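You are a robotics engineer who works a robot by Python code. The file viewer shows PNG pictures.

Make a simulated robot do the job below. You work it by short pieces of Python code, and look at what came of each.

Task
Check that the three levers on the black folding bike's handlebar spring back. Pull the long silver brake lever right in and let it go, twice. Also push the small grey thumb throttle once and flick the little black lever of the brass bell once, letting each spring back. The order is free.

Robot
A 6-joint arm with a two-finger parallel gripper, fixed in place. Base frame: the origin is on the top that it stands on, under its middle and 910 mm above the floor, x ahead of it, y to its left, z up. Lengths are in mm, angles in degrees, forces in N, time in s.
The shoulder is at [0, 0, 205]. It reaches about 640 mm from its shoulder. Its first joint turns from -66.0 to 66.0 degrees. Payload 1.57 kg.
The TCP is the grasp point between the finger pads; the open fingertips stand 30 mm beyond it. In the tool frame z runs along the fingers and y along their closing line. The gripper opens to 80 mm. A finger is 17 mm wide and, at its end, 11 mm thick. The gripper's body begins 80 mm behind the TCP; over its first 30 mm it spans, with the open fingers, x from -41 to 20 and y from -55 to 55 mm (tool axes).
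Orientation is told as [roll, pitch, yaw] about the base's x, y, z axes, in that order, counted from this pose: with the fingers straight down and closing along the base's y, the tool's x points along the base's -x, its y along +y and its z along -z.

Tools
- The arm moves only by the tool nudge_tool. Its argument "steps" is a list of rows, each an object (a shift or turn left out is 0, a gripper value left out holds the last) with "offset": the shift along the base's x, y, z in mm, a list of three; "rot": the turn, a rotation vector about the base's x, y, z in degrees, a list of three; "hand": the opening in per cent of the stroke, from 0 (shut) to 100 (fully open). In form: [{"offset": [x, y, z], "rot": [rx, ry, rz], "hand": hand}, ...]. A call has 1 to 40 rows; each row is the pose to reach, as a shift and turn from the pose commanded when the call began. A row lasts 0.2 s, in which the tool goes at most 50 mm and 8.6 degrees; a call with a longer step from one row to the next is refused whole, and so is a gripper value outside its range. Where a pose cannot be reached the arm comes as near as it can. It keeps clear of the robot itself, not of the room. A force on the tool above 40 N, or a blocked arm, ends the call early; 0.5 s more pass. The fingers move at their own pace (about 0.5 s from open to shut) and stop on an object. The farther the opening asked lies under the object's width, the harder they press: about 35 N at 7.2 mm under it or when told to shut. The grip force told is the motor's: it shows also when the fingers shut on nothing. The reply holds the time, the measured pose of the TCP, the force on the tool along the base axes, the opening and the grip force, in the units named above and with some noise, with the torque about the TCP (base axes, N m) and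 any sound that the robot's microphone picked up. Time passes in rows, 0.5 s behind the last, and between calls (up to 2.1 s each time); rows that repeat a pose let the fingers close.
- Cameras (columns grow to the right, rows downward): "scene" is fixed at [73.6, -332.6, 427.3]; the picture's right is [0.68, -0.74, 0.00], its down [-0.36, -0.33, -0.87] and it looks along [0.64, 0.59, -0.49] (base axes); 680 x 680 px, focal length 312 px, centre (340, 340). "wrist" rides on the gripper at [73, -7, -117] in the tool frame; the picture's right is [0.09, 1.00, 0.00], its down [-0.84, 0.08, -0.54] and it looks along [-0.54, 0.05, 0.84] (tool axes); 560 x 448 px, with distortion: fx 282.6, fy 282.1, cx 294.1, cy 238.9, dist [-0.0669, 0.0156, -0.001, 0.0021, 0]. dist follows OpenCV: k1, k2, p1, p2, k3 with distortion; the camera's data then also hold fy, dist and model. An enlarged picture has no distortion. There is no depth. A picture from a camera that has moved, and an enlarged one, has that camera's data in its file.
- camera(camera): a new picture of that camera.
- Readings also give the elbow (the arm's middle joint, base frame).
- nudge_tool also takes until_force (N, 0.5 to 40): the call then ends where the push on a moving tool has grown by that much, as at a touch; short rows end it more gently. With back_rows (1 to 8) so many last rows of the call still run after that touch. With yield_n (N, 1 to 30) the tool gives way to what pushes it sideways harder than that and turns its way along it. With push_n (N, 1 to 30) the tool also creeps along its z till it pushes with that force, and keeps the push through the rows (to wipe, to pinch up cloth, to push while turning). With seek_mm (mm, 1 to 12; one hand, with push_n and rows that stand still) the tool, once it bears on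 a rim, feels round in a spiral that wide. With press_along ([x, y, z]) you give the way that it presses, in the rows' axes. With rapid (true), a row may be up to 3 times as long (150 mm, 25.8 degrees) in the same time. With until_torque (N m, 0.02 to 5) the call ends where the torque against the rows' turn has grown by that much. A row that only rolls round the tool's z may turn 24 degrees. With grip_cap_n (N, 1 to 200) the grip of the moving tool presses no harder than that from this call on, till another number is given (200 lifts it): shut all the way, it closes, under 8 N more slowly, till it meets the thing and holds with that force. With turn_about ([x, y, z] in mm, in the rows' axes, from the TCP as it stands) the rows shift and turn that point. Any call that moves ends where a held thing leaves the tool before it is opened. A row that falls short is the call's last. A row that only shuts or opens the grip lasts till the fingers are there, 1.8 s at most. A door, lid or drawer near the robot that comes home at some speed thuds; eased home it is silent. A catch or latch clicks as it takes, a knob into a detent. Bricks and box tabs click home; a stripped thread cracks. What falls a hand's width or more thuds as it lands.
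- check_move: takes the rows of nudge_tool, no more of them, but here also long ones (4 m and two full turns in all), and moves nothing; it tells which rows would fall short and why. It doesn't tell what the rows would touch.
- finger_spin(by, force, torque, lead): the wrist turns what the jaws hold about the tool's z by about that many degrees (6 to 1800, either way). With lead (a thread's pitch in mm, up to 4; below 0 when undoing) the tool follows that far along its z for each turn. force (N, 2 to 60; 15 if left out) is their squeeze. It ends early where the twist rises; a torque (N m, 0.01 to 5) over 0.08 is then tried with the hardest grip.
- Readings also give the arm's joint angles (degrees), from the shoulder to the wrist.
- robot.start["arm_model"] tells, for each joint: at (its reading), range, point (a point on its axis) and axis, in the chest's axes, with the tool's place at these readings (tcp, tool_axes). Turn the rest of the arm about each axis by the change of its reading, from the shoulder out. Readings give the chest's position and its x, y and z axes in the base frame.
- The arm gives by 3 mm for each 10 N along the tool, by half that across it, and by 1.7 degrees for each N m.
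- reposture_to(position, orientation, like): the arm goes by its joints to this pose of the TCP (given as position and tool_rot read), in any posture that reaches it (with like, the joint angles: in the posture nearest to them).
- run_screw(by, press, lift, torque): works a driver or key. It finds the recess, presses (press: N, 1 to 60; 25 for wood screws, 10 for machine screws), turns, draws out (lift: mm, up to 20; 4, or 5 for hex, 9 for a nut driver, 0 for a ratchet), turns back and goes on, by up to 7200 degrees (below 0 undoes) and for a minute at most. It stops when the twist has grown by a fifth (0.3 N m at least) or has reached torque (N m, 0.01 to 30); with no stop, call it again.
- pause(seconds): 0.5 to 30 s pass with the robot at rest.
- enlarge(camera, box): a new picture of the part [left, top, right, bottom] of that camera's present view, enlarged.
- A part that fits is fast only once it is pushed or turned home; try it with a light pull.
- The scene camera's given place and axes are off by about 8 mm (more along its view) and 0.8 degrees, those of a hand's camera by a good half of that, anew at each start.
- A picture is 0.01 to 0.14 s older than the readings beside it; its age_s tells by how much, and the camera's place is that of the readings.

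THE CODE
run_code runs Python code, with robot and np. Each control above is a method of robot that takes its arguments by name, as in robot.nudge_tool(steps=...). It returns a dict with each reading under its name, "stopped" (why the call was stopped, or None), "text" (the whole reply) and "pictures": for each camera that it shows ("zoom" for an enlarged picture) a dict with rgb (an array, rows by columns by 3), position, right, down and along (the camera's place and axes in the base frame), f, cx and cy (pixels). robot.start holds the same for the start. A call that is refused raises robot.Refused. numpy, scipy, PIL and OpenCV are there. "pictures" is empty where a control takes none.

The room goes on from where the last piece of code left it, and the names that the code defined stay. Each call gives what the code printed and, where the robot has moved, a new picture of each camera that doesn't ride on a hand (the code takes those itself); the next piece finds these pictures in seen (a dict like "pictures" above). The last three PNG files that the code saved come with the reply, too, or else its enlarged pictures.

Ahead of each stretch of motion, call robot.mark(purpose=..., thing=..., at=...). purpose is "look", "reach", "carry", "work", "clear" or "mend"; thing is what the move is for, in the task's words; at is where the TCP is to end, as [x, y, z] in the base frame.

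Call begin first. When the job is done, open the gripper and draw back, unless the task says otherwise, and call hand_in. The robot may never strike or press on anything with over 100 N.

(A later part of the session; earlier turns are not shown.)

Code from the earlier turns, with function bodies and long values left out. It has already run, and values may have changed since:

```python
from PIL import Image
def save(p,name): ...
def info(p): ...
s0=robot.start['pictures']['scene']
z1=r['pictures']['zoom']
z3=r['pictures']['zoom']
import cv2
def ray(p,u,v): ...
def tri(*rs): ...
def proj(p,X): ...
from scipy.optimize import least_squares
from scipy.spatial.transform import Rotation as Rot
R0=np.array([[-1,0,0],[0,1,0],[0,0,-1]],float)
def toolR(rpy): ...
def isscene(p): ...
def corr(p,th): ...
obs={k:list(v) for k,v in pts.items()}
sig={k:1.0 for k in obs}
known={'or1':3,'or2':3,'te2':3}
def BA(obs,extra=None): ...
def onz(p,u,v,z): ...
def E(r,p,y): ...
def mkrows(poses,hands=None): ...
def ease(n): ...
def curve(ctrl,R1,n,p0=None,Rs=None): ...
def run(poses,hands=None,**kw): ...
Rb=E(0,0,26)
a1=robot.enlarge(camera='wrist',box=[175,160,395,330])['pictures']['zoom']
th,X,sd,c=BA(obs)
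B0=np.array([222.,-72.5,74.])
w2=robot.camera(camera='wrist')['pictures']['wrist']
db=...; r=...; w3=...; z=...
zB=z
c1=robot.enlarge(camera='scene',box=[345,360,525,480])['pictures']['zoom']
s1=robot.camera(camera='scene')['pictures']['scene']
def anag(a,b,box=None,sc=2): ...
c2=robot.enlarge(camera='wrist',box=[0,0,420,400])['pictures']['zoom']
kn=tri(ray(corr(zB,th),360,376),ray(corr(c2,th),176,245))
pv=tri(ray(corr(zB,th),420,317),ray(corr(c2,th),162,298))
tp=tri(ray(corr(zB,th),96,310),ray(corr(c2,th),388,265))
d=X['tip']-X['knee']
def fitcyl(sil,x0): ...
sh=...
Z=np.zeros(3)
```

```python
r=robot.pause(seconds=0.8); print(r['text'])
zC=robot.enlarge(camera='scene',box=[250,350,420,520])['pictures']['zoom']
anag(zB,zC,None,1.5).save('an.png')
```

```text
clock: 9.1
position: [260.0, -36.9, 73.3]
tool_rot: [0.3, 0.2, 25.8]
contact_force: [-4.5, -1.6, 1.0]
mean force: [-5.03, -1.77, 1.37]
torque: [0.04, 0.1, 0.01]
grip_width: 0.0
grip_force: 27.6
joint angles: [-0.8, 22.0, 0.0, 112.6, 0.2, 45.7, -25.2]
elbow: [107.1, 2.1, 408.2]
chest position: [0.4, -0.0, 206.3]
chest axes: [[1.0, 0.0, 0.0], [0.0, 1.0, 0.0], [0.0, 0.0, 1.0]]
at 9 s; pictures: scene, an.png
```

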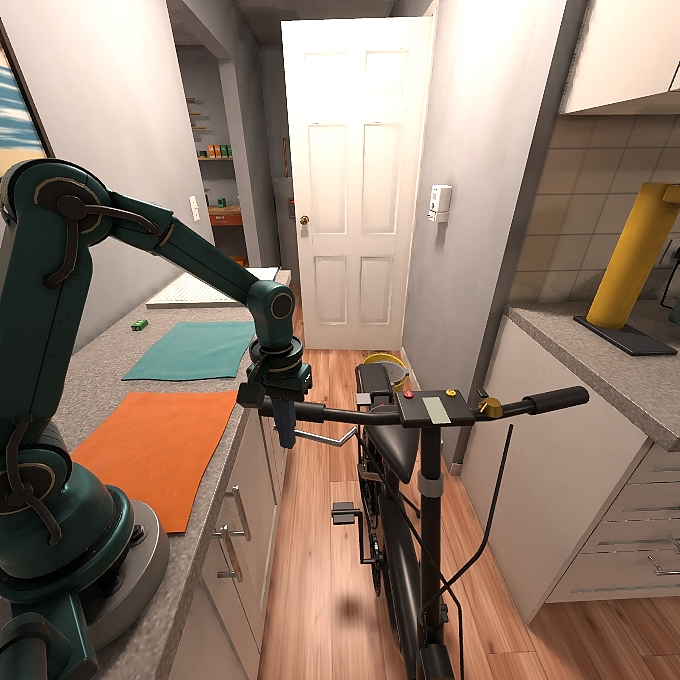

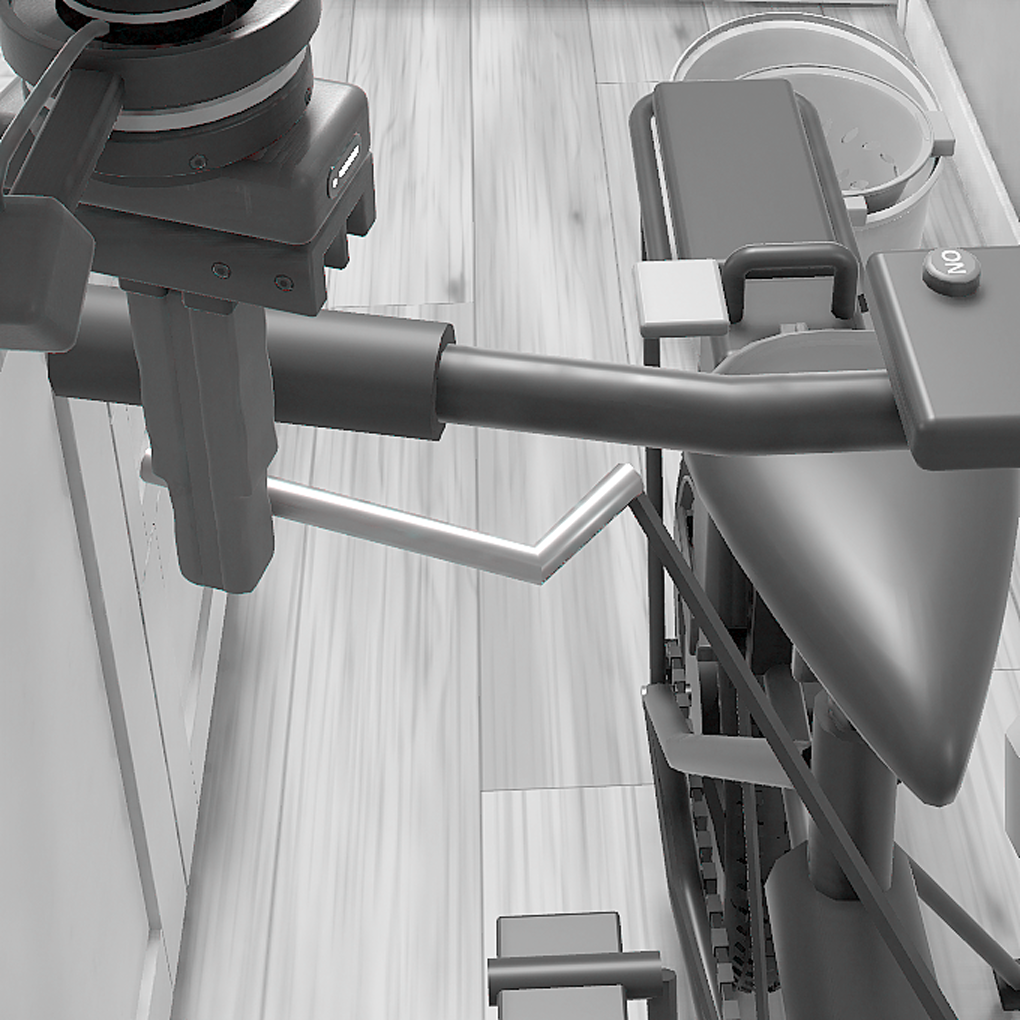

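```python
up=np.array([0,0,1.]); am=32
m=np.array([np.cos(np.radians(am)),np.sin(np.radians(am)),0])
def Rsq(t): return E(t,0,am-90)
def axes(R): return R.as_matrix()@R0
print(np.round(axes(Rsq(28)),2).T.tolist())
def hook(L,push,t,zc=20):
    A=axes(Rsq(t)); return (L+push*m+35.3*A[:,1]-zc*A[:,2],Rsq(t))
L=np.array([252.8,-45.1,57])
H,RH=hook(L,-6,28); H=H+35*up
p1=[(B0+48*db,Rb),(B0+37*db,Rb),(B0+27*db+2*up,Rb),(B0+23*db+14*up,Rb),(B0+23*db+30*up,E(0,0,24))]
n=14; ts=ease(n); P0=p1[-1][0]; rv=(RH*p1[-1][1].inv()).as_rotvec(); p2=[]
for i,t in enumerate(ts):
    u=(i+1)/n; q=P0+(H-P0)*t; q[2]=P0[2]+(H[2]-P0[2])*(1-(1-u)**5)
    p2.append((q,Rot.from_rotvec(rv*t)*p1[-1][1]))
hands=[0]*5+list(np.clip(np.arange(1,15)*9,0,100))
print(H,robot.check_move(steps=mkrows(p1+p2+[hook(L,-6,28),hook(L,12,14),hook(L,12,0),hook(L,26,0)]))['text'])
robot.mark(purpose='mend',thing='long silver brake lever',at=list(H))
r=run(p1+p2,hands)
w4=robot.camera(camera='wrist')['pictures']['wrist']; save(w4,'w4.png')
zD=robot.enlarge(camera='scene',box=[250,350,420,520])['pictures']['zoom']; save(zD,'z.png')
c3=robot.enlarge(camera='scene',box=[345,360,525,480])['pictures']['zoom']; save(c3,'c3.png')
```

```text
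[[-0.53, 0.85, 0.0], [0.75, 0.47, 0.47], [0.4, 0.25, -0.88]]
[266.2 -36.7 126.2] every row is in reach
clock: 13.4
position: [266.4, -37.6, 126.1]
tool_rot: [28.1, -0.1, -58.0]
contact_force: [0.1, 0.0, -0.8]
torque: [-0.04, 0.0, -0.06]
grip_width: 78.6
grip_force: 0.1
joint angles: [17.4, 5.0, 0.0, 121.5, 34.2, 39.5, 16.6]
elbow: [42.2, -11.5, 429.7]
joints allow a turn about the tool's z of: [150.0, -190.0]
chest position: [0.4, -0.0, 206.3]
chest axes: [[1.0, 0.0, 0.0], [0.0, 1.0, 0.0], [0.0, 0.0, 1.0]]
at 13 s; pictures: scene, w4.png, z.png, c3.png
```

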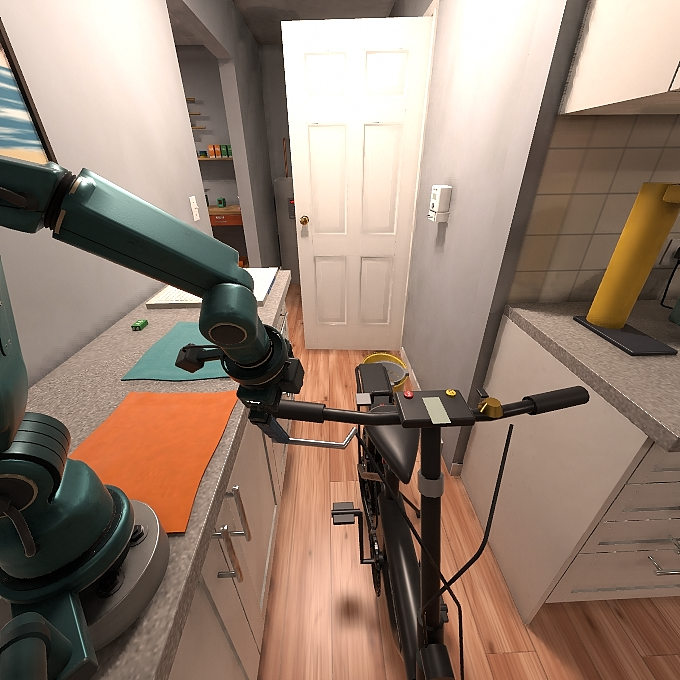

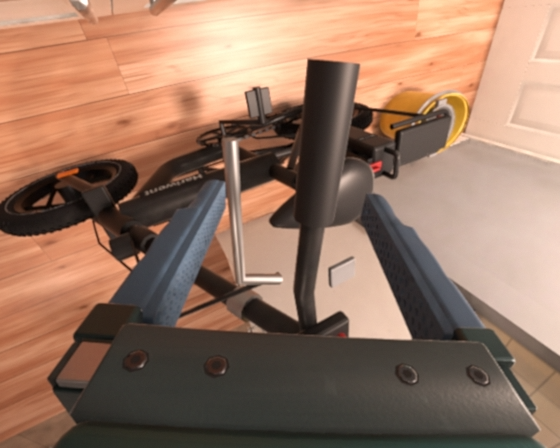

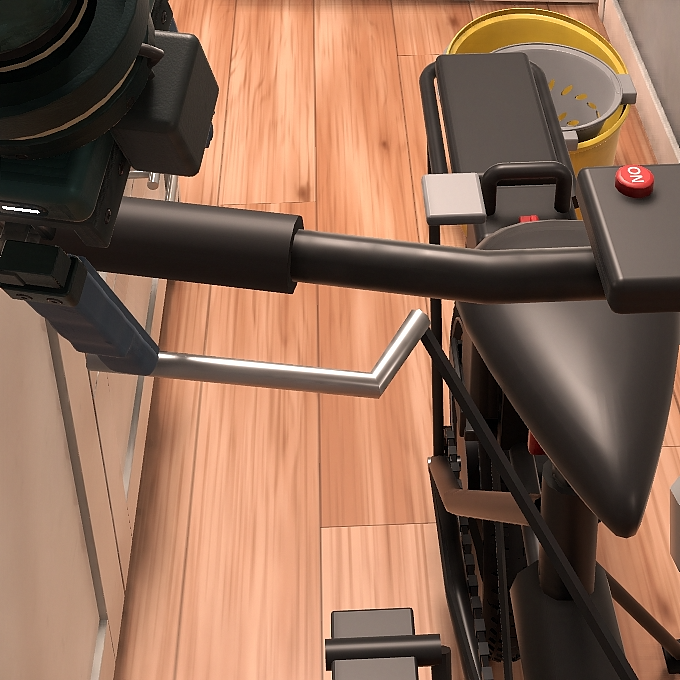

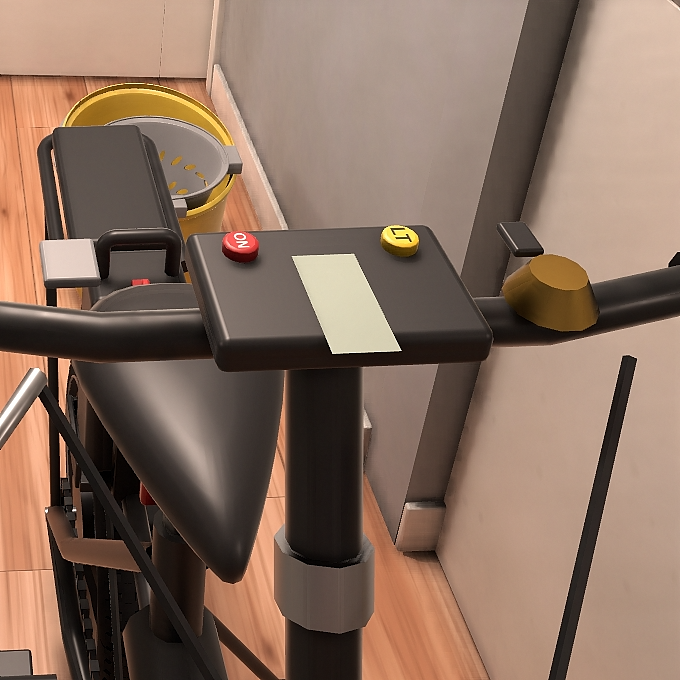

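```python
d1=robot.enlarge(camera='wrist',box=[180,45,400,235])['pictures']['zoom']; save(d1,'d1.png')
d2=robot.enlarge(camera='wrist',box=[205,190,385,335])['pictures']['zoom']; save(d2,'d2.png')
for k in ['tip','knee','piv','thr','gripin','gripend']: print(k,proj(corr(d1,th),X[k]+sh),proj(corr(d2,th),X[k]+sh))
A=toolR(r['tool_rot']); P=np.array(r['position'])
for y in (-39.3,39.3): print(proj(corr(d1,th),P+A@[7,y,30]),proj(d1,P+A@[7,y,30]))
```

```text
tip [132.5 244.8] [  65.  -132.1]
knee [160.9 561.1] [103.  293.1]
piv [253.9 558. ] [228.1 288.9]
thr [394.  549.9] [416.3 277.9]
gripin [326.4 423.6] [325.4 108.2]
gripend [366.7  69.7] [ 379.6 -367.5]
[148.6 344.8] [142.6 347.3]
[455.9 371. ] [454.1 373.2]
at 13 s; pictures: d1.png, d2.png
```

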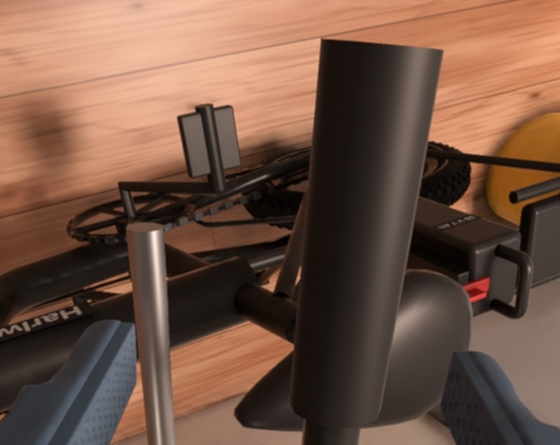

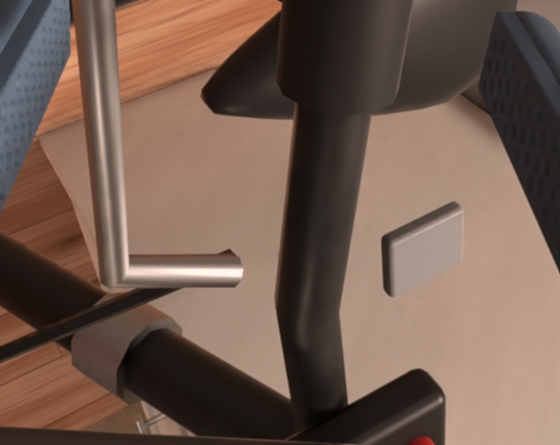

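```python
static={'or1','or2','te2','h1','h2'}
O={k:[(p,u,v,0) for p,u,v in o] for k,o in obs.items()}
def add(k,p,u,v,st): O.setdefault(k,[]).append((p,u,v,st))
for k,(u,v) in {'disp_a':(292,256),'disp_b':(354,254),'disp_c':(332,353),'disp_d':(401,350),'ON':(241,241),'LT':(401,237),'thr':(69,259),'bl':(520,236),'belltop':(561,274),'cable':(628,357)}.items(): add(k,c3,u,v,1)
add('knee',zD,376,385,1); add('piv',zD,421,316,1); add('gripin',zD,296,254,1)
add('tip',d1,146,228,1); add('knee',d2,116,271,1); add('piv',d2,240,271,1); add('thr',d2,428,252,1); add('gripend',d1,382,46,1); add('ped',d1,210,143,1); add('ped',zD,381,650,1)
add('piv',c2,162,298,1); add('h1',c2,465,60,1); add('h2',c2,454,157,1); add('or2',w3,455,324,1)
add('knee',w2,155,263,0); add('tip',w2,341,254,0); add('piv',w2,153,308,0); add('or1',w2,489,36,0); add('h1',w2,406,112,0); add('h2',w2,408,184,0)
from scipy.sparse import lil_matrix
def key(p): return tuple(np.round(np.array(p['position'])/3).astype(int))
C0=np.array([420,-215,0.])
def mv(P,S): return Rot.from_euler('z',S[2],degrees=True).apply(P-C0)+C0+[S[0],S[1],0]
def BA2(O,ns):
    names=list(O); views=[]
    def vid(p):
        for i,q in enumerate(views):
            if np.linalg.norm(q-p['position'])<1: return i
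        views.append(np.array(p['position'])); return len(views)-1
    vi={id(p):vid(p) for k in names for p,*_ in O[k]}; nv=len(views)
    X0=np.array([X[k] if k in X else tri(*[ray(p,u,v) for p,u,v,_ in O[k]])[0] for k in names])
    def unpack(x): return x[:12],x[12:12+6*nv].reshape(-1,6),np.vstack([np.zeros(3),x[12+6*nv:12+6*nv+3*ns].reshape(-1,3)]),x[12+6*nv+3*ns:].reshape(-1,3)
    def cam(p,t,V): return corr(p,t+np.r_[np.zeros(6),V[vid(p)]])
    def res(x):
        t,V,S,P=unpack(x); out=list(t/np.array([4,4,8,.5,.5,.5,2.5,2.5,4.5,.3,.3,.3]))+list((V/np.array([.7,.7,.7,.15,.15,.15])).ravel())+list((S[1:]/[100,100,2]).ravel()); ca={}
        for k,Pk in zip(names,P):
            for p,u,v,st in O[k]:
                if id(p) not in ca: ca[id(p)]=cam(p,t,V)
                Q=Pk if (k in static or st==0) else mv(Pk,S[st])
                out+=list((proj(ca[id(p)],Q)-[u,v])/(max(1.2,p['f']/300*0.4)*sig.get(k,1)))
            if k in known: out.append((Pk[2]-known[k])/2)
        return np.array(out)
    so=least_squares(res,np.r_[th,np.zeros(6*nv),np.tile([10,15,0],ns),X0.ravel()],loss='soft_l1',f_scale=2,max_nfev=15)
    t,V,S,P=unpack(so.x); sdv=unpack(np.sqrt(np.diag(np.linalg.inv(so.jac.T@so.jac))))[3]
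    return t,V,S,dict(zip(names,P)),dict(zip(names,sdv)),so.cost,(lambda p: cam(p,t,V))
th2,V,S,X2,sd2,c,camf=BA2(O,1)
print(np.round(th2,2).tolist(),c); print(np.round(V,2).tolist()); print(S)
for k in X2: print(k,X2[k] if k in static else mv(X2[k],S[1]),sd2[k])
for y in (-39.3,39.3): print(proj(camf(d1),P+A@[8,y,30]))
```

```text
[-3.53, 2.07, -13.64, -0.06, -0.5, 0.16, -2.44, 5.2, 0.03, 0.18, 0.59, -0.04] 40.23007232918537
[[0.0, 0.0, 0.0, -0.0, 0.0, -0.0], [0.3, -0.37, 0.05, 0.12, 0.04, 0.01], [-0.04, 0.48, -0.07, 0.09, 0.03, -0.04], [-0.05, 0.26, -0.34, -0.06, 0.03, 0.01], [0.03, -0.35, 0.18, 0.01, 0.06, 0.08], [-0.43, 0.27, 0.17, -0.12, -0.05, -0.08]]
[[ 0.   0.   0. ]
 [10.1 15.1  0.1]]
ON [ 441.3 -141.5   93.6] [2.  1.2 2.3]
LT [ 492.  -192.7   93.8] [2.3 1.5 2.4]
disp_a [ 453.5 -160.9   88.3] [2.  1.3 2.3]
disp_b [ 473.7 -180.6   88. ] [2.1 1.4 2.4]
disp_c [ 411.1 -203.3   88.4] [1.7 1.3 2.2]
disp_d [ 430.9 -223.1   88.7] [1.8 1.4 2.3]
thr [403.  -75.5  69.2] [1.6 1.1 2.2]
knee [ 307.3 -115.    58.4] [1.2 0.9 2.1]
piv [ 345.7 -104.9   59.1] [1.6 1.  2.3]
gripin [337.2 -41.6  58.3] [5.1 4.5 7.2]
gripend [271.7  49.5  63.6] [2.5 2.3 4.2]
cable [ 529.6 -286.9   55.4] [3.9 1.8 3.6]
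or1 [ 91.5 -23.1   2.7] [1.3 1.4 1.7]
or2 [308.5 185.5   2.9] [2.  2.8 1.8]
te2 [541.9 448.8   2.9] [4.1 5.2 2. ]
h1 [143.   -3.1 -75.9] [1.3 1.5 2.8]
h2 [194.   48.5 -78. ] [1.4 2.1 3.7]
ped [ 511.1   70.1 -559.1] [ 7.9  5.4 17.5]
tip [241.7 -23.2  59.9] [1.2 0.9 2.3]
bl [ 547.2 -227.7   79.6] [2.8 1.7 2.6]
belltop [ 526.6 -252.1   85. ] [2.6 1.7 2.5]
[145.7 322.9]
[457.1 350.1]
at 13 s; pictures: none, as the robot has not moved
```

```python
th=th2.copy()
def fitcyl2(sil,x0):
    rs=[ray(camf(p),u,v) for p,u,v,_ in sil]; shs=[s_ for *_,s_ in sil]
    def res(x):
        a=np.radians(x[2]); n=np.array([np.cos(a),np.sin(a),0]); s=np.array([-n[1],n[0],0]); out=[]
        for (o,d),s_ in zip(rs,shs):
            Pp=np.r_[L[:2],0]+m*x[0]+[0,0,x[1]]+s_; mm=np.cross(s,d); mm/=np.linalg.norm(mm); out.append(abs((Pp-o)@mm)-x[3])
        return out
    so=least_squares(res,x0); return so.x,so.fun
L=np.array([255.7,-42.7,59]); N=-np.array([10.1,15.1,0])
print(fitcyl2([(z1,52,212,N),(z1,305,241,N),(z1,40,290,N),(z1,298,323,N),(a1,410,225,N),(a1,510,222,N),(a1,425,309,N),(a1,515,306,N),(w3,232,273,Z),(w3,398,267,Z),(w3,402,318,Z),(zB,298,215,Z),(zB,292,293,Z),(d1,321,42,Z),(d1,443,52,Z),(d1,291,405,Z),(d1,381,412,Z)],[67,59,35,16]))
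print(fitcyl2([(z1,95,377,N),(z1,92,404,N),(z1,380,408,N),(z1,385,434,N),(a1,405,95,N),(a1,405,121,N),(a1,95,115,N),(a1,95,140,N),(d1,127,230,Z),(d1,164,230,Z),(d2,102,270,Z),(d2,128,250,Z)],[0,59,35,5]))
```

```text
(array([67.1, 59.8, 33.4, 16.4]), array([ 0.9,  0.5, -1. , -0.3, -0.3, -0.4,  0.2,  0.2,  0.7,  1. , -1.2,
       -0.4,  0.1,  0.3, -0.3, -0.1,  0.1]))
(array([-0.1, 59.8, 35.2,  4.4]), array([ 0.5,  0.4, -0.1,  0.1, -0.1,  0.1, -0.2,  0. ,  0.5,  0.3, -0.7,
       -0.8]))
at 13 s; pictures: none, as the robot has not moved
```

```python
L=np.array([255.7,-42.7,59.5])
e0=hook(L,-5,28)
entry=curve([e0[0]+12*up,e0[0]],e0[1],4)
roll_in=[hook(L,-1,27),hook(L,3.5,24),hook(L,7.5,19),hook(L,10,13),hook(L,11,6,19),hook(L,11,0,18)]
robot.mark(purpose='reach',thing='long silver brake lever',at=list(roll_in[-1][0]))
r=run(entry+roll_in,[100]*10)
w5=robot.camera(camera='wrist')['pictures']['wrist']; save(w5,'w5.png')
zE=robot.enlarge(camera='scene',box=[250,350,420,520])['pictures']['zoom']; save(zE,'z.png')
def disp_shift():
    c=robot.enlarge(camera='scene',box=[345,360,525,480])['pictures']['zoom']
    def cen(p):
        im=np.asarray(p['rgb']).astype(int); mk=((im[...,1]>160)&(abs(im[...,0]-im[...,1])<14)&(im[...,1]-im[...,2]>15)&(im[...,1]-im[...,2]<60)).astype(np.uint8); mk[:180]=0
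        mk=cv2.morphologyEx(mk,cv2.MORPH_CLOSE,np.ones((5,5),np.uint8))
        n,lab,st,ce=cv2.connectedComponentsWithStats(mk); i=1+np.argmax(st[1:,4]); return onz(p,*ce[i],88.3),st[i,4]
    a,b=cen(z3),cen(c); print('bike shift from start',b[0]-a[0],a[1],b[1]); return b[0]-a[0],c
_=disp_shift()
```

```text
clock: 15.8
position: [295.7, -18.7, 79.0]
tool_rot: [0.0, -0.1, -57.8]
contact_force: [-0.3, 0.6, 1.8]
torque: [-0.01, -0.03, 0.02]
grip_width: 80.0
grip_force: 3.2
joint angles: [-4.4, 27.9, 0.0, 100.9, -0.1, 51.2, 62.4]
elbow: [126.1, 9.3, 390.8]
joints allow a turn about the tool's z of: [110.0, -230.0]
chest position: [0.4, -0.0, 206.3]
chest axes: [[1.0, 0.0, 0.0], [0.0, 1.0, 0.0], [0.0, 0.0, 1.0]]
bike shift from start [10.1 15.1  0. ] 7204 6536
at 16 s; pictures: scene, w5.png, z.png
```

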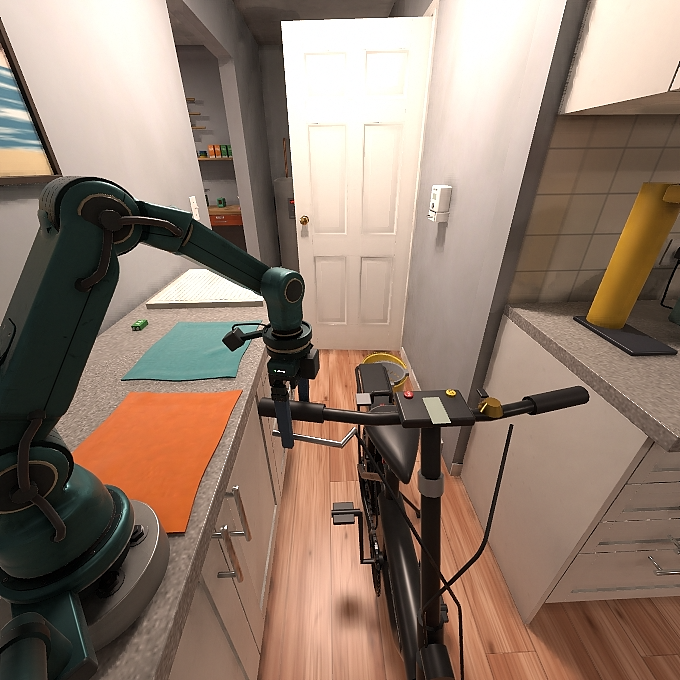

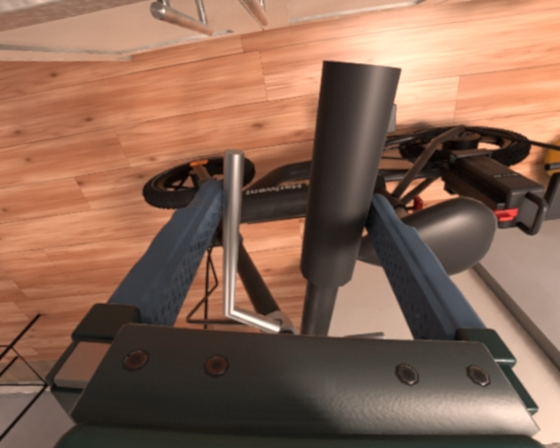

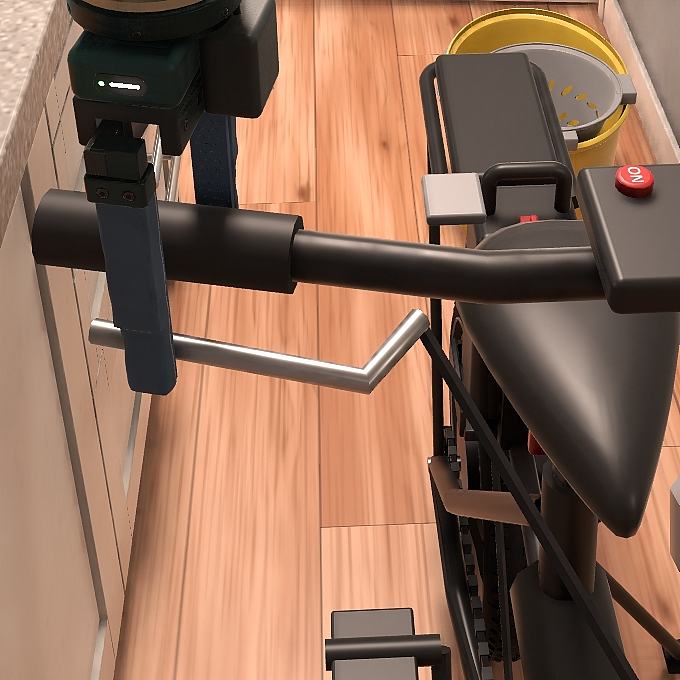

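```python
S0=roll_in[-1][0].copy(); Rs=Rsq(0)
def sqpose(w): return (S0+m*(80-w)/2,Rs)
robot.mark(purpose='work',thing='long silver brake lever',at=list(sqpose(56)[0]))
r=run([sqpose(w) for w in (76,72,68,64,60,60)],[100,95,90,85,80,75],grip_cap_n=25)
w6=robot.camera(camera='wrist')['pictures']['wrist']; save(w6,'w6.png')
zF=robot.enlarge(camera='scene',box=[250,350,420,520])['pictures']['zoom']; save(zF,'z.png')
_=disp_shift()
```

```text
clock: 18.1
position: [301.6, -13.8, 77.0]
tool_rot: [-0.2, 0.0, -58.3]
contact_force: [-3.7, 0.2, 0.3]
torque: [-0.04, 0.15, -0.17]
grip_width: 61.3
grip_force: 7.6
joint angles: [-5.3, 29.7, 0.0, 98.2, -0.1, 52.3, 63.7]
elbow: [131.9, 13.7, 388.6]
joints allow a turn about the tool's z of: [110.0, -230.0]
chest position: [0.4, -0.0, 206.3]
chest axes: [[1.0, 0.0, 0.0], [0.0, 1.0, 0.0], [0.0, 0.0, 1.0]]
heard: thud
bike shift from start [10.1 14.9  0. ] 7204 6533
at 18 s; pictures: scene, w6.png, z.png
```

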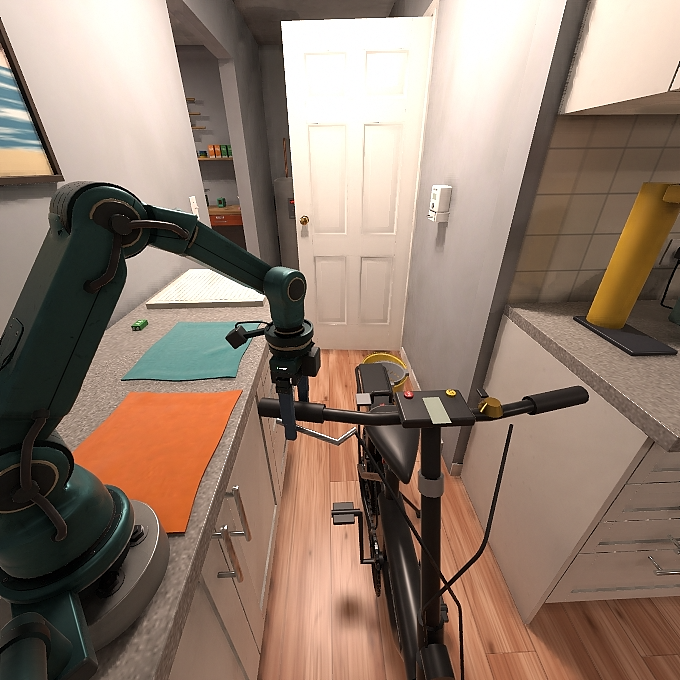

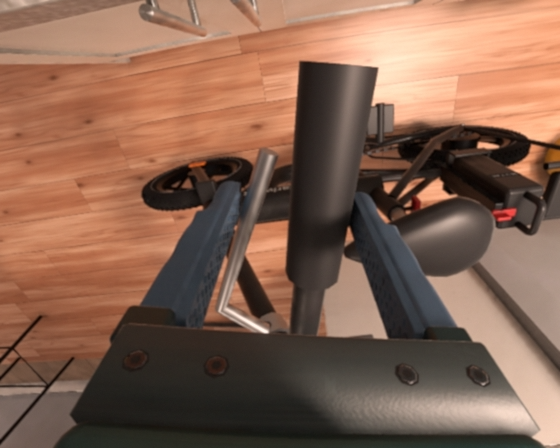

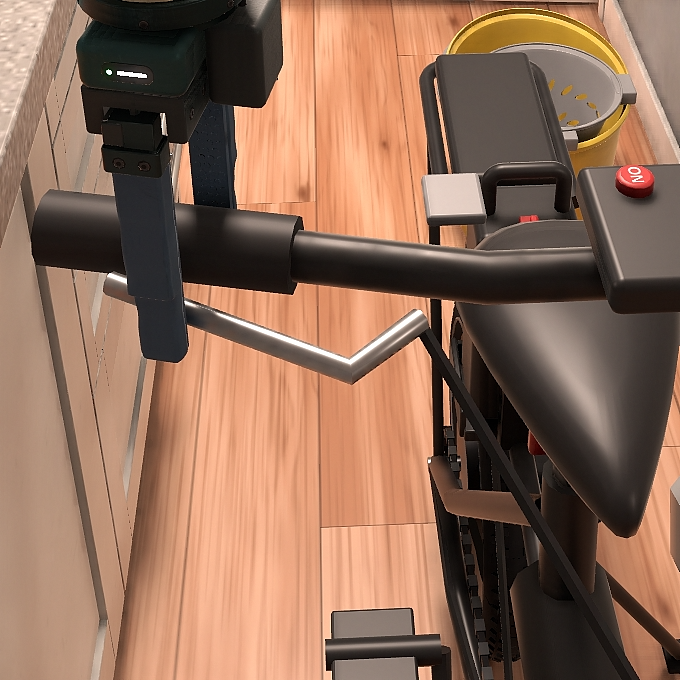

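```python
r=run([sqpose(58),sqpose(57),sqpose(57)],[71,66,66],grip_cap_n=25)
w7=robot.camera(camera='wrist')['pictures']['wrist']; save(w7,'w7.png')
zG=robot.enlarge(camera='scene',box=[250,350,420,520])['pictures']['zoom']; save(zG,'z.png')
_=disp_shift()
```

```text
clock: 19.1
position: [301.8, -13.7, 76.9]
tool_rot: [-0.2, 0.1, -58.3]
contact_force: [-7.3, -1.4, 1.3]
torque: [0.13, -0.16, -0.22]
grip_width: 61.1
grip_force: 19.8
joint angles: [-5.2, 29.8, 0.0, 98.0, 0.0, 52.5, 63.5]
elbow: [135.0, 10.6, 391.5]
joints allow a turn about the tool's z of: [110.0, -230.0]
chest position: [0.4, -0.0, 206.3]
chest axes: [[1.0, 0.0, 0.0], [0.0, 1.0, 0.0], [0.0, 0.0, 1.0]]
bike shift from start [10.2 14.9  0. ] 7204 6532
at 19 s; pictures: scene, w7.png, z.png
```

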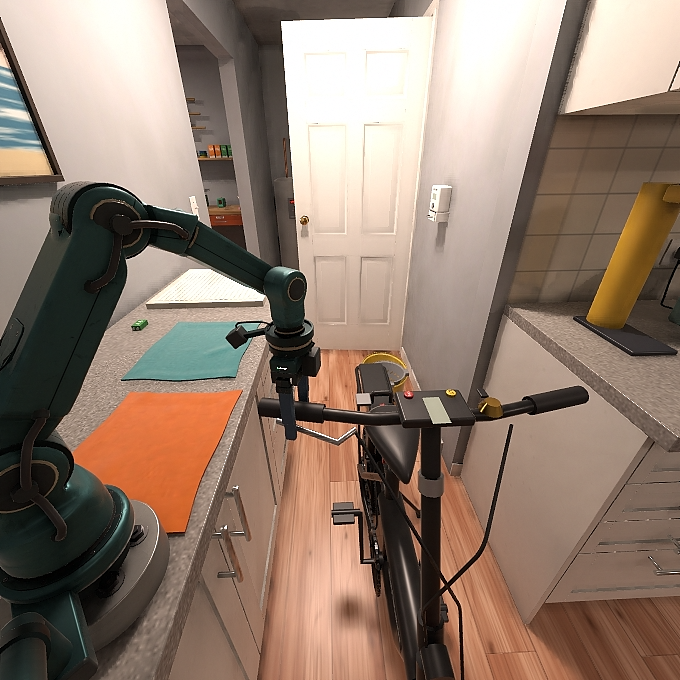

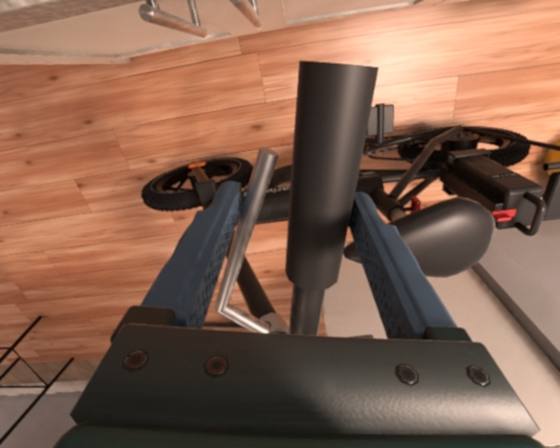

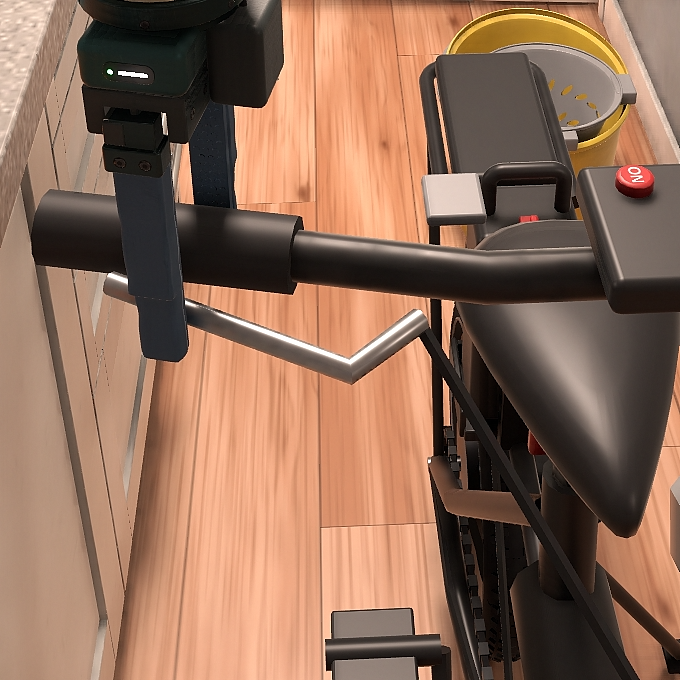

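```python
robot.mark(purpose='clear',thing='long silver brake lever',at=list(e0[0]))
rel=[sqpose(63),sqpose(72),sqpose(79),roll_in[4],roll_in[3],roll_in[2],roll_in[1],roll_in[0],e0]
r=run(rel,[66,78,90,100,100,100,100,100,100])
w8=robot.camera(camera='wrist')['pictures']['wrist']; save(w8,'w8.png')
zH=robot.enlarge(camera='scene',box=[250,350,420,520])['pictures']['zoom']; anag(zD,zH,None,1).save('an.png')
_=disp_shift()
```

```text
clock: 21.5
position: [269.9, -34.6, 93.2]
tool_rot: [27.9, 0.1, -57.9]
contact_force: [-0.5, 0.0, -0.1]
torque: [-0.01, 0.01, 0.01]
grip_width: 80.0
grip_force: 0.0
joint angles: [17.0, 11.5, 0.0, 123.9, 41.5, 32.5, 7.7]
elbow: [65.1, -19.6, 424.4]
joints allow a turn about the tool's z of: [160.0, -180.0]
chest position: [0.4, -0.0, 206.3]
chest axes: [[1.0, 0.0, 0.0], [0.0, 1.0, 0.0], [0.0, 0.0, 1.0]]
bike shift from start [10.2 15.   0. ] 7204 6500
at 21 s; pictures: scene, w8.png, an.png
```

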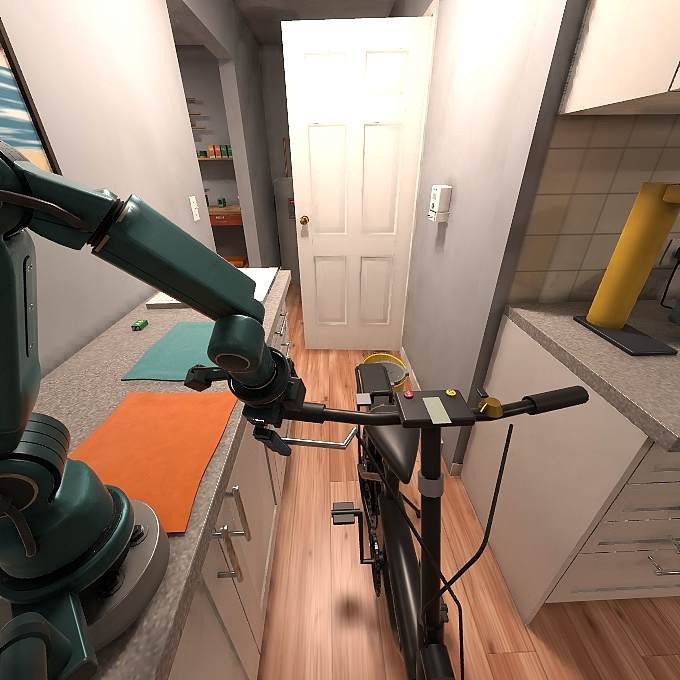

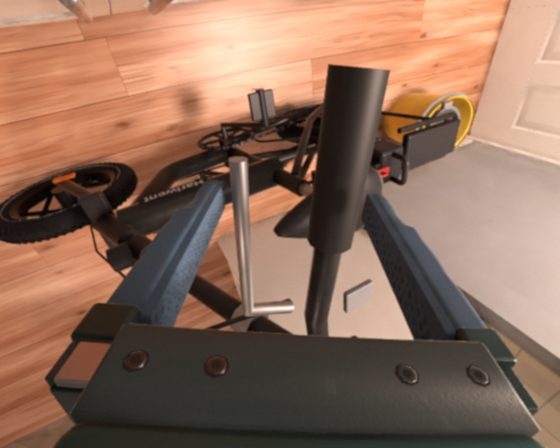

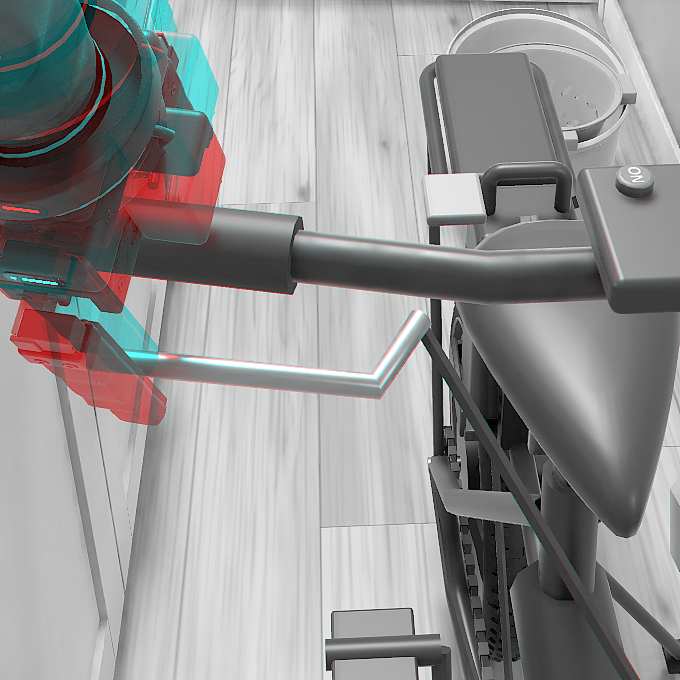

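```python
d3=robot.enlarge(camera='wrist',box=[225,230,395,335])['pictures']['zoom']; save(d3,'d3.png')
robot.mark(purpose='work',thing='long silver brake lever',at=list(sqpose(62)[0]))
r=run(roll_in+[sqpose(w) for w in (76,72,68,64,62,62)],[100]*6+[100,95,90,85,79,70],grip_cap_n=25)
w9=robot.camera(camera='wrist')['pictures']['wrist']; save(w9,'w9.png')
zI=robot.enlarge(camera='scene',box=[250,350,420,520])['pictures']['zoom']; anag(zG,zI,None,1).save('an.png')
_=disp_shift()
```

```text
clock: 24.9
position: [300.6, -13.4, 76.8]
tool_rot: [0.0, 0.1, -58.2]
contact_force: [-0.8, 0.2, 1.2]
torque: [0.03, 0.01, -0.01]
grip_width: 61.2
grip_force: 20.9
joint angles: [-5.1, 29.5, 0.0, 98.1, 0.1, 52.5, 63.2]
elbow: [133.1, 12.9, 392.0]
joints allow a turn about the tool's z of: [110.0, -230.0]
chest position: [0.4, -0.0, 206.3]
chest axes: [[1.0, 0.0, 0.0], [0.0, 1.0, 0.0], [0.0, 0.0, 1.0]]
heard: thud
bike shift from start [10.3 14.7  0. ] 7204 6556
at 25 s; pictures: scene, d3.png, w9.png, an.png
```

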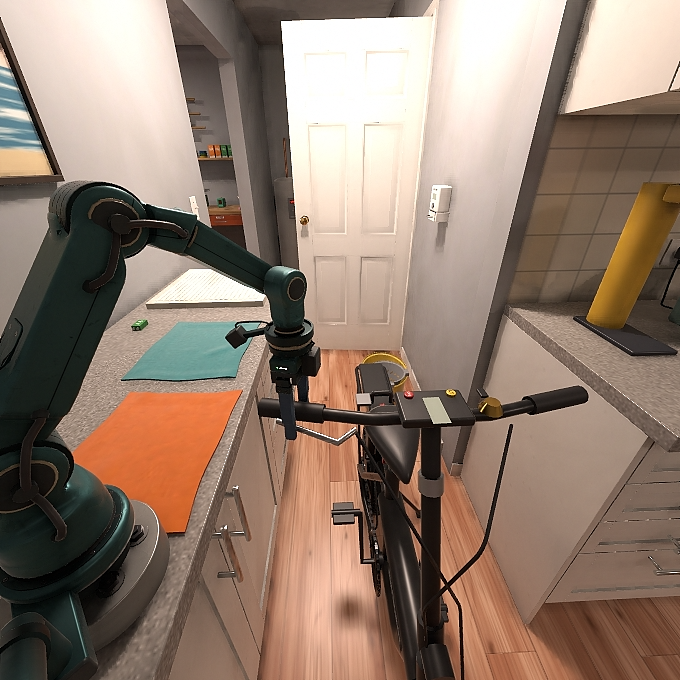

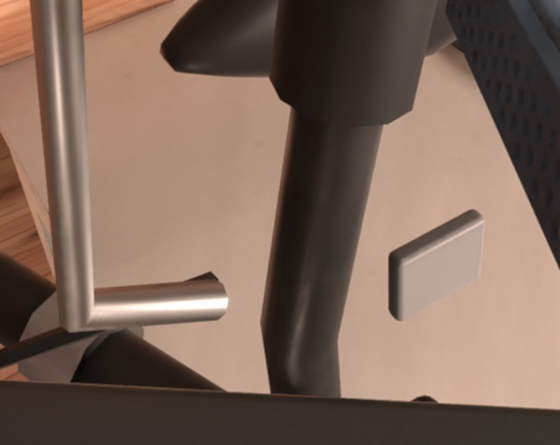

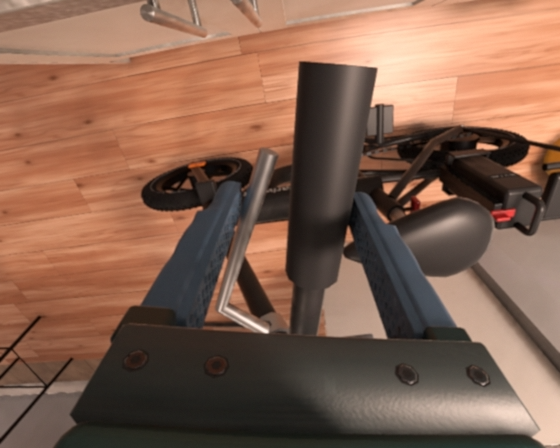

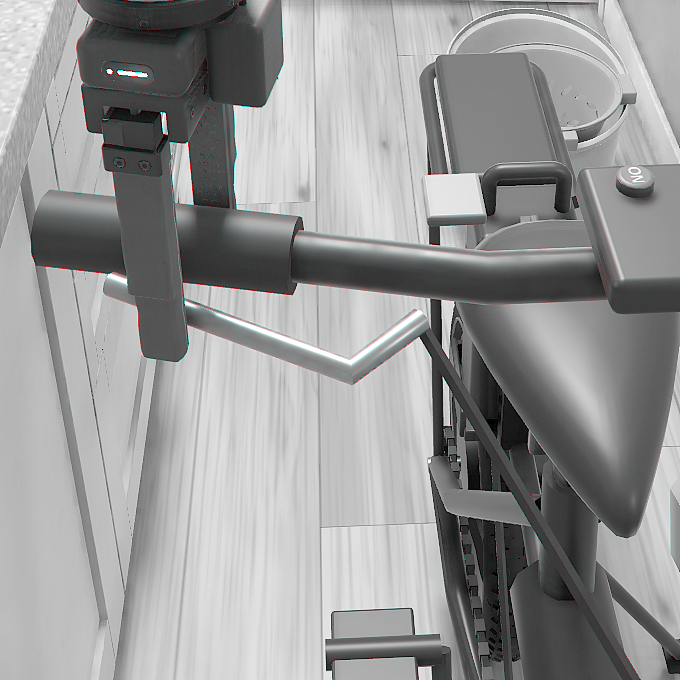

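```python
print(tri(ray(corr(c3,th),69,259),ray(corr(d3,th),443,269),ray(corr(d2,th),428,252)))
print('bar',onz(c3,75,335,59.5),onz(c3,200,334,59.5),onz(c3,500,321,59.5))
print('thr',[onz(c3,u,v,69.5) for u,v in [(39,241),(92,240),(99,277),(43,279)]])
print('disp',[onz(c3,u,v,88) for u,v in [(187,235),(432,226),(492,335),(221,341)]])
def lean(az,ang,yaw):
    ax=np.array([np.sin(np.radians(az)),-np.cos(np.radians(az)),0])
    return Rot.from_rotvec(ax*np.radians(ang))*E(0,0,yaw)
def tip2tcp(T,R): return np.array(T,float)-30*axes(R)[:,2]
T=np.array([404.5,-74,69.5])
for a in (0,8,12,16,20):
    R=lean(-10,a,-45); print(a,axes(R)[:,2].round(2).tolist(),robot.check_move(steps=mkrows([(tip2tcp(T+up*h,R),R) for h in (45,25,0,-25)]))['text'])
BL=np.array([547.2,-227.7,79.6])
for a in (40,45,50,55,60):
    R=lean(-22.6,a,-22.6); print(a,robot.check_move(steps=mkrows([(tip2tcp(BL+up*h,R),R) for h in (45,25,0,-15)]))['text'])
```

```text
(array([402.9, -75. ,  68.9]), [0.1, 0.2, 0.3])
bar [ 373.8 -102.6   59.5] [ 411.7 -143.1   59.5] [ 509.3 -237.6   59.5]
thr [array([403. , -56.5,  69.5]), array([420.7, -74.7,  69.5]), array([402. , -93.5,  69.5]), array([383.6, -75.4,  69.5])]
disp [array([ 434.4, -118. ,   88. ]), array([ 515.7, -197.5,   88. ]), array([ 464.8, -246.2,   88. ]), array([ 387.3, -166.6,   88. ])]
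0 [0.0, 0.0, -1.0] would fall short: row 1, 2 (row 1: the arm is stretched; short by 14.0 mm and 1.0 degrees; another posture of the arm reaches the last pose)
8 [0.14, -0.02, -0.99] every row is in reach
12 [0.2, -0.04, -0.98] every row is in reach
16 [0.27, -0.05, -0.96] every row is in reach
20 [0.34, -0.06, -0.94] every row is in reach
40 would fall short: row 1, 2, 3, 4 (row 1: the arm is stretched; short by 46.0 mm and 7.0 degrees; no clear posture reaches the last pose from here; it does with the tool turned by [-12.0, -28.0, 0.0] degrees about the base axes)
45 would fall short: row 1 (row 1: the arm is stretched; short by 10.0 mm and 1.0 degrees; another posture of the arm reaches the last pose)
50 every row is in reach
55 would fall short: row 2, 3, 4 (row 2: the arm can't take that pose from this posture; short by 6.0 mm and 1.0 degrees; no clear posture reaches the last pose from here; it does with the tool turned by [2.0, -12.0, 9.0] degrees about the base axes)
60 would fall short: row 1, 2, 3, 4 (row 1: joint 4 at its end (1 is at the shoulder); short by 29.0 mm and 7.0 degrees; no clear posture reaches the last pose from here; it does with the tool turned by [-7.0, 3.0, -13.0] degrees about the base axes)
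at 25 s; pictures: scene
```

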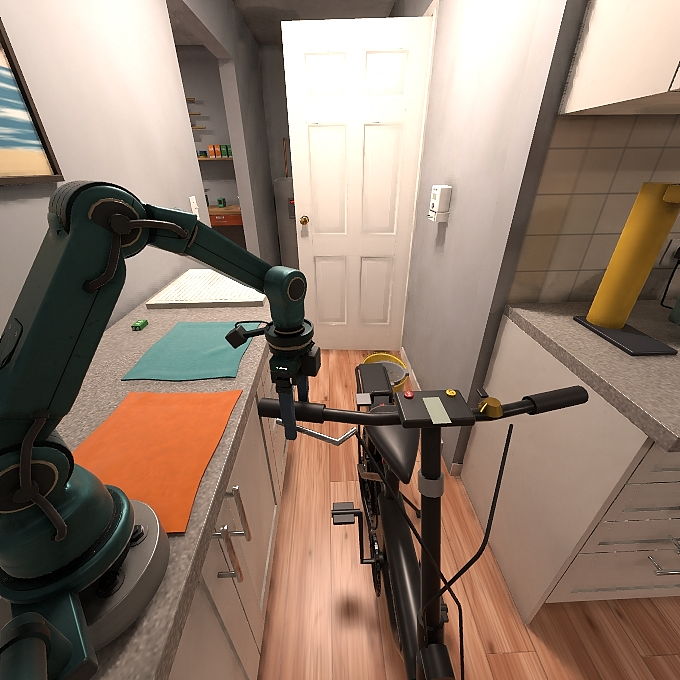

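```python
Rt=lean(-10,10,-52); T=np.array([407.,-72.5,69.2])
Ht=tip2tcp(T+16*up,Rt)
rel=[sqpose(64),sqpose(72),sqpose(79),roll_in[4],roll_in[3],roll_in[2],roll_in[1],(hook(L,-2,27)[0]+2*up,Rsq(27)),(hook(L,-4,27)[0]+14*up,Rsq(27))]
h1=[70,80,91,100,100,100,100,100,100]
p0=rel[-1][0]
arc=curve([p0+[0,0,70],Ht+[-15,5,50],Ht],Rt,9,p0=p0,Rs=Rsq(27)); h2=[100,90,70,50,30,10,0,0,0]
def segd(P,a,b):
    a=np.array(a,float);b=np.array(b,float);t=np.clip((P-a)@(b-a)/((b-a)@(b-a)),0,1);return np.linalg.norm(P-a-t[:,None]*(b-a),axis=1).min()
ok=True
for (p,R),h in zip([rel[-1]]+arc,[100]+h2):
    Pt=np.array([[x,s*(h*.4+y),z] for x in(-8.5,0,8.5) for s in(-1,1) for y in(0,5,11) for z in(30,20,10)])@axes(R).T+p
    dd=(segd(Pt,[337,-42,59.5],[272,50,59.5])-16.5,segd(Pt,[307,-115,59.5],[242,-23,59.5])-4.5,segd(Pt,[337,-42,59.5],[380,-110,59.5])-11); print(p,np.round(dd,1)); ok&=min(dd)>1
assert ok
robot.mark(purpose='clear',thing='long silver brake lever',at=list(p0))
r=run(rel,h1)
if not r['stopped']:
    robot.mark(purpose='reach',thing='small grey thumb throttle',at=list(Ht))
    r=run(arc,h2)
w10=robot.camera(camera='wrist')['pictures']['wrist']; save(w10,'w10.png')
zJ=robot.enlarge(camera='scene',box=[250,350,420,520])['pictures']['zoom']; save(zJ,'z.png')
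_=disp_shift()
```

```text
[271.3 -33.  107.3] [22.8 -0.  41. ]
[272.5 -33.3 119.3] [33.6 10.9 49.2]
[279.3 -35.3 134.8] [45.7 25.  57.6]
[294.5 -39.7 148.1] [53.2 42.4 61.6]
[317.6 -46.5 155.3] [50.2 59.3 56.4]
[344.5 -54.4 154.8] [45.7 74.3 50.5]
[369.5 -61.8 147.3] [46.  87.2 44.3]
[387.9 -67.3 135.7] [50.  93.8 38.9]
[398.  -70.4 123.5] [51.7 94.7 32.4]
[401.9 -71.6 114.7] [51.7 94.4 28. ]
Traceback (most recent call last):
  File "code23", line 14, in <module>
    assert ok
           ^^
AssertionError
at 25 s; pictures: none, as the robot has not moved
```

```python
rel=[sqpose(64),sqpose(72),sqpose(79),roll_in[4],roll_in[3],roll_in[2],roll_in[1],hook(L,-2,27,22),hook(L,-5,27,33)]
p0=rel[-1][0]
arc=curve([p0+[-5,-3,70],Ht+[-15,5,50],Ht],Rt,9,p0=p0,Rs=Rsq(27))
ok=True
for (p,R),h in zip([rel[-1]]+arc,[100]+h2):
    Pt=np.array([[x,s*(h*.4+y),z] for x in(-8.5,0,8.5) for s in(-1,1) for y in(0,5,11) for z in(30,20,10)])@axes(R).T+p
    dd=(segd(Pt,[337,-42,59.5],[272,50,59.5])-16.5,segd(Pt,[307,-115,59.5],[242,-23,59.5])-4.5,segd(Pt,[337,-42,59.5],[380,-110,59.5])-11); ok&=min(dd)>3
assert ok
robot.mark(purpose='clear',thing='long silver brake lever',at=list(p0))
r=run(rel,h1)
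if not r['stopped']:
    robot.mark(purpose='reach',thing='small grey thumb throttle',at=list(Ht))
    r=run(arc,h2)
w10=robot.camera(camera='wrist')['pictures']['wrist']; save(w10,'w10.png')
zJ=robot.enlarge(camera='scene',box=[250,350,420,520])['pictures']['zoom']; save(zJ,'z.png')
_=disp_shift()
```

```text
clock: 27.2
position: [266.6, -36.1, 104.5]
tool_rot: [27.0, 0.0, -58.2]
contact_force: [-0.4, -0.2, -0.4]
torque: [-0.01, 0.03, 0.01]
grip_width: 80.2
grip_force: 0.0
joint angles: [16.6, 8.8, 0.0, 123.5, 36.8, 34.7, 13.2]
elbow: [54.7, -18.9, 431.1]
joints allow a turn about the tool's z of: [160.0, -180.0]
chest position: [0.4, -0.0, 206.3]
chest axes: [[1.0, 0.0, 0.0], [0.0, 1.0, 0.0], [0.0, 0.0, 1.0]]
clock: 29.7
position: [401.6, -71.4, 114.7]
tool_rot: [6.6, -7.4, -52.3]
contact_force: [0.2, 0.4, 0.8]
torque: [-0.04, 0.01, -0.01]
grip_width: 3.8
grip_force: 0.1
joint angles: [3.9, 44.5, 0.0, 60.2, -1.2, 65.5, 48.4]
elbow: [174.0, -9.3, 350.8]
joints allow a turn about the tool's z of: [120.0, -220.0]
chest position: [0.4, -0.0, 206.3]
chest axes: [[1.0, 0.0, 0.0], [0.0, 1.0, 0.0], [0.0, 0.0, 1.0]]
bike shift from start [10.1 14.9  0. ] 7204 6550
at 30 s; pictures: scene, w10.png, z.png
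```

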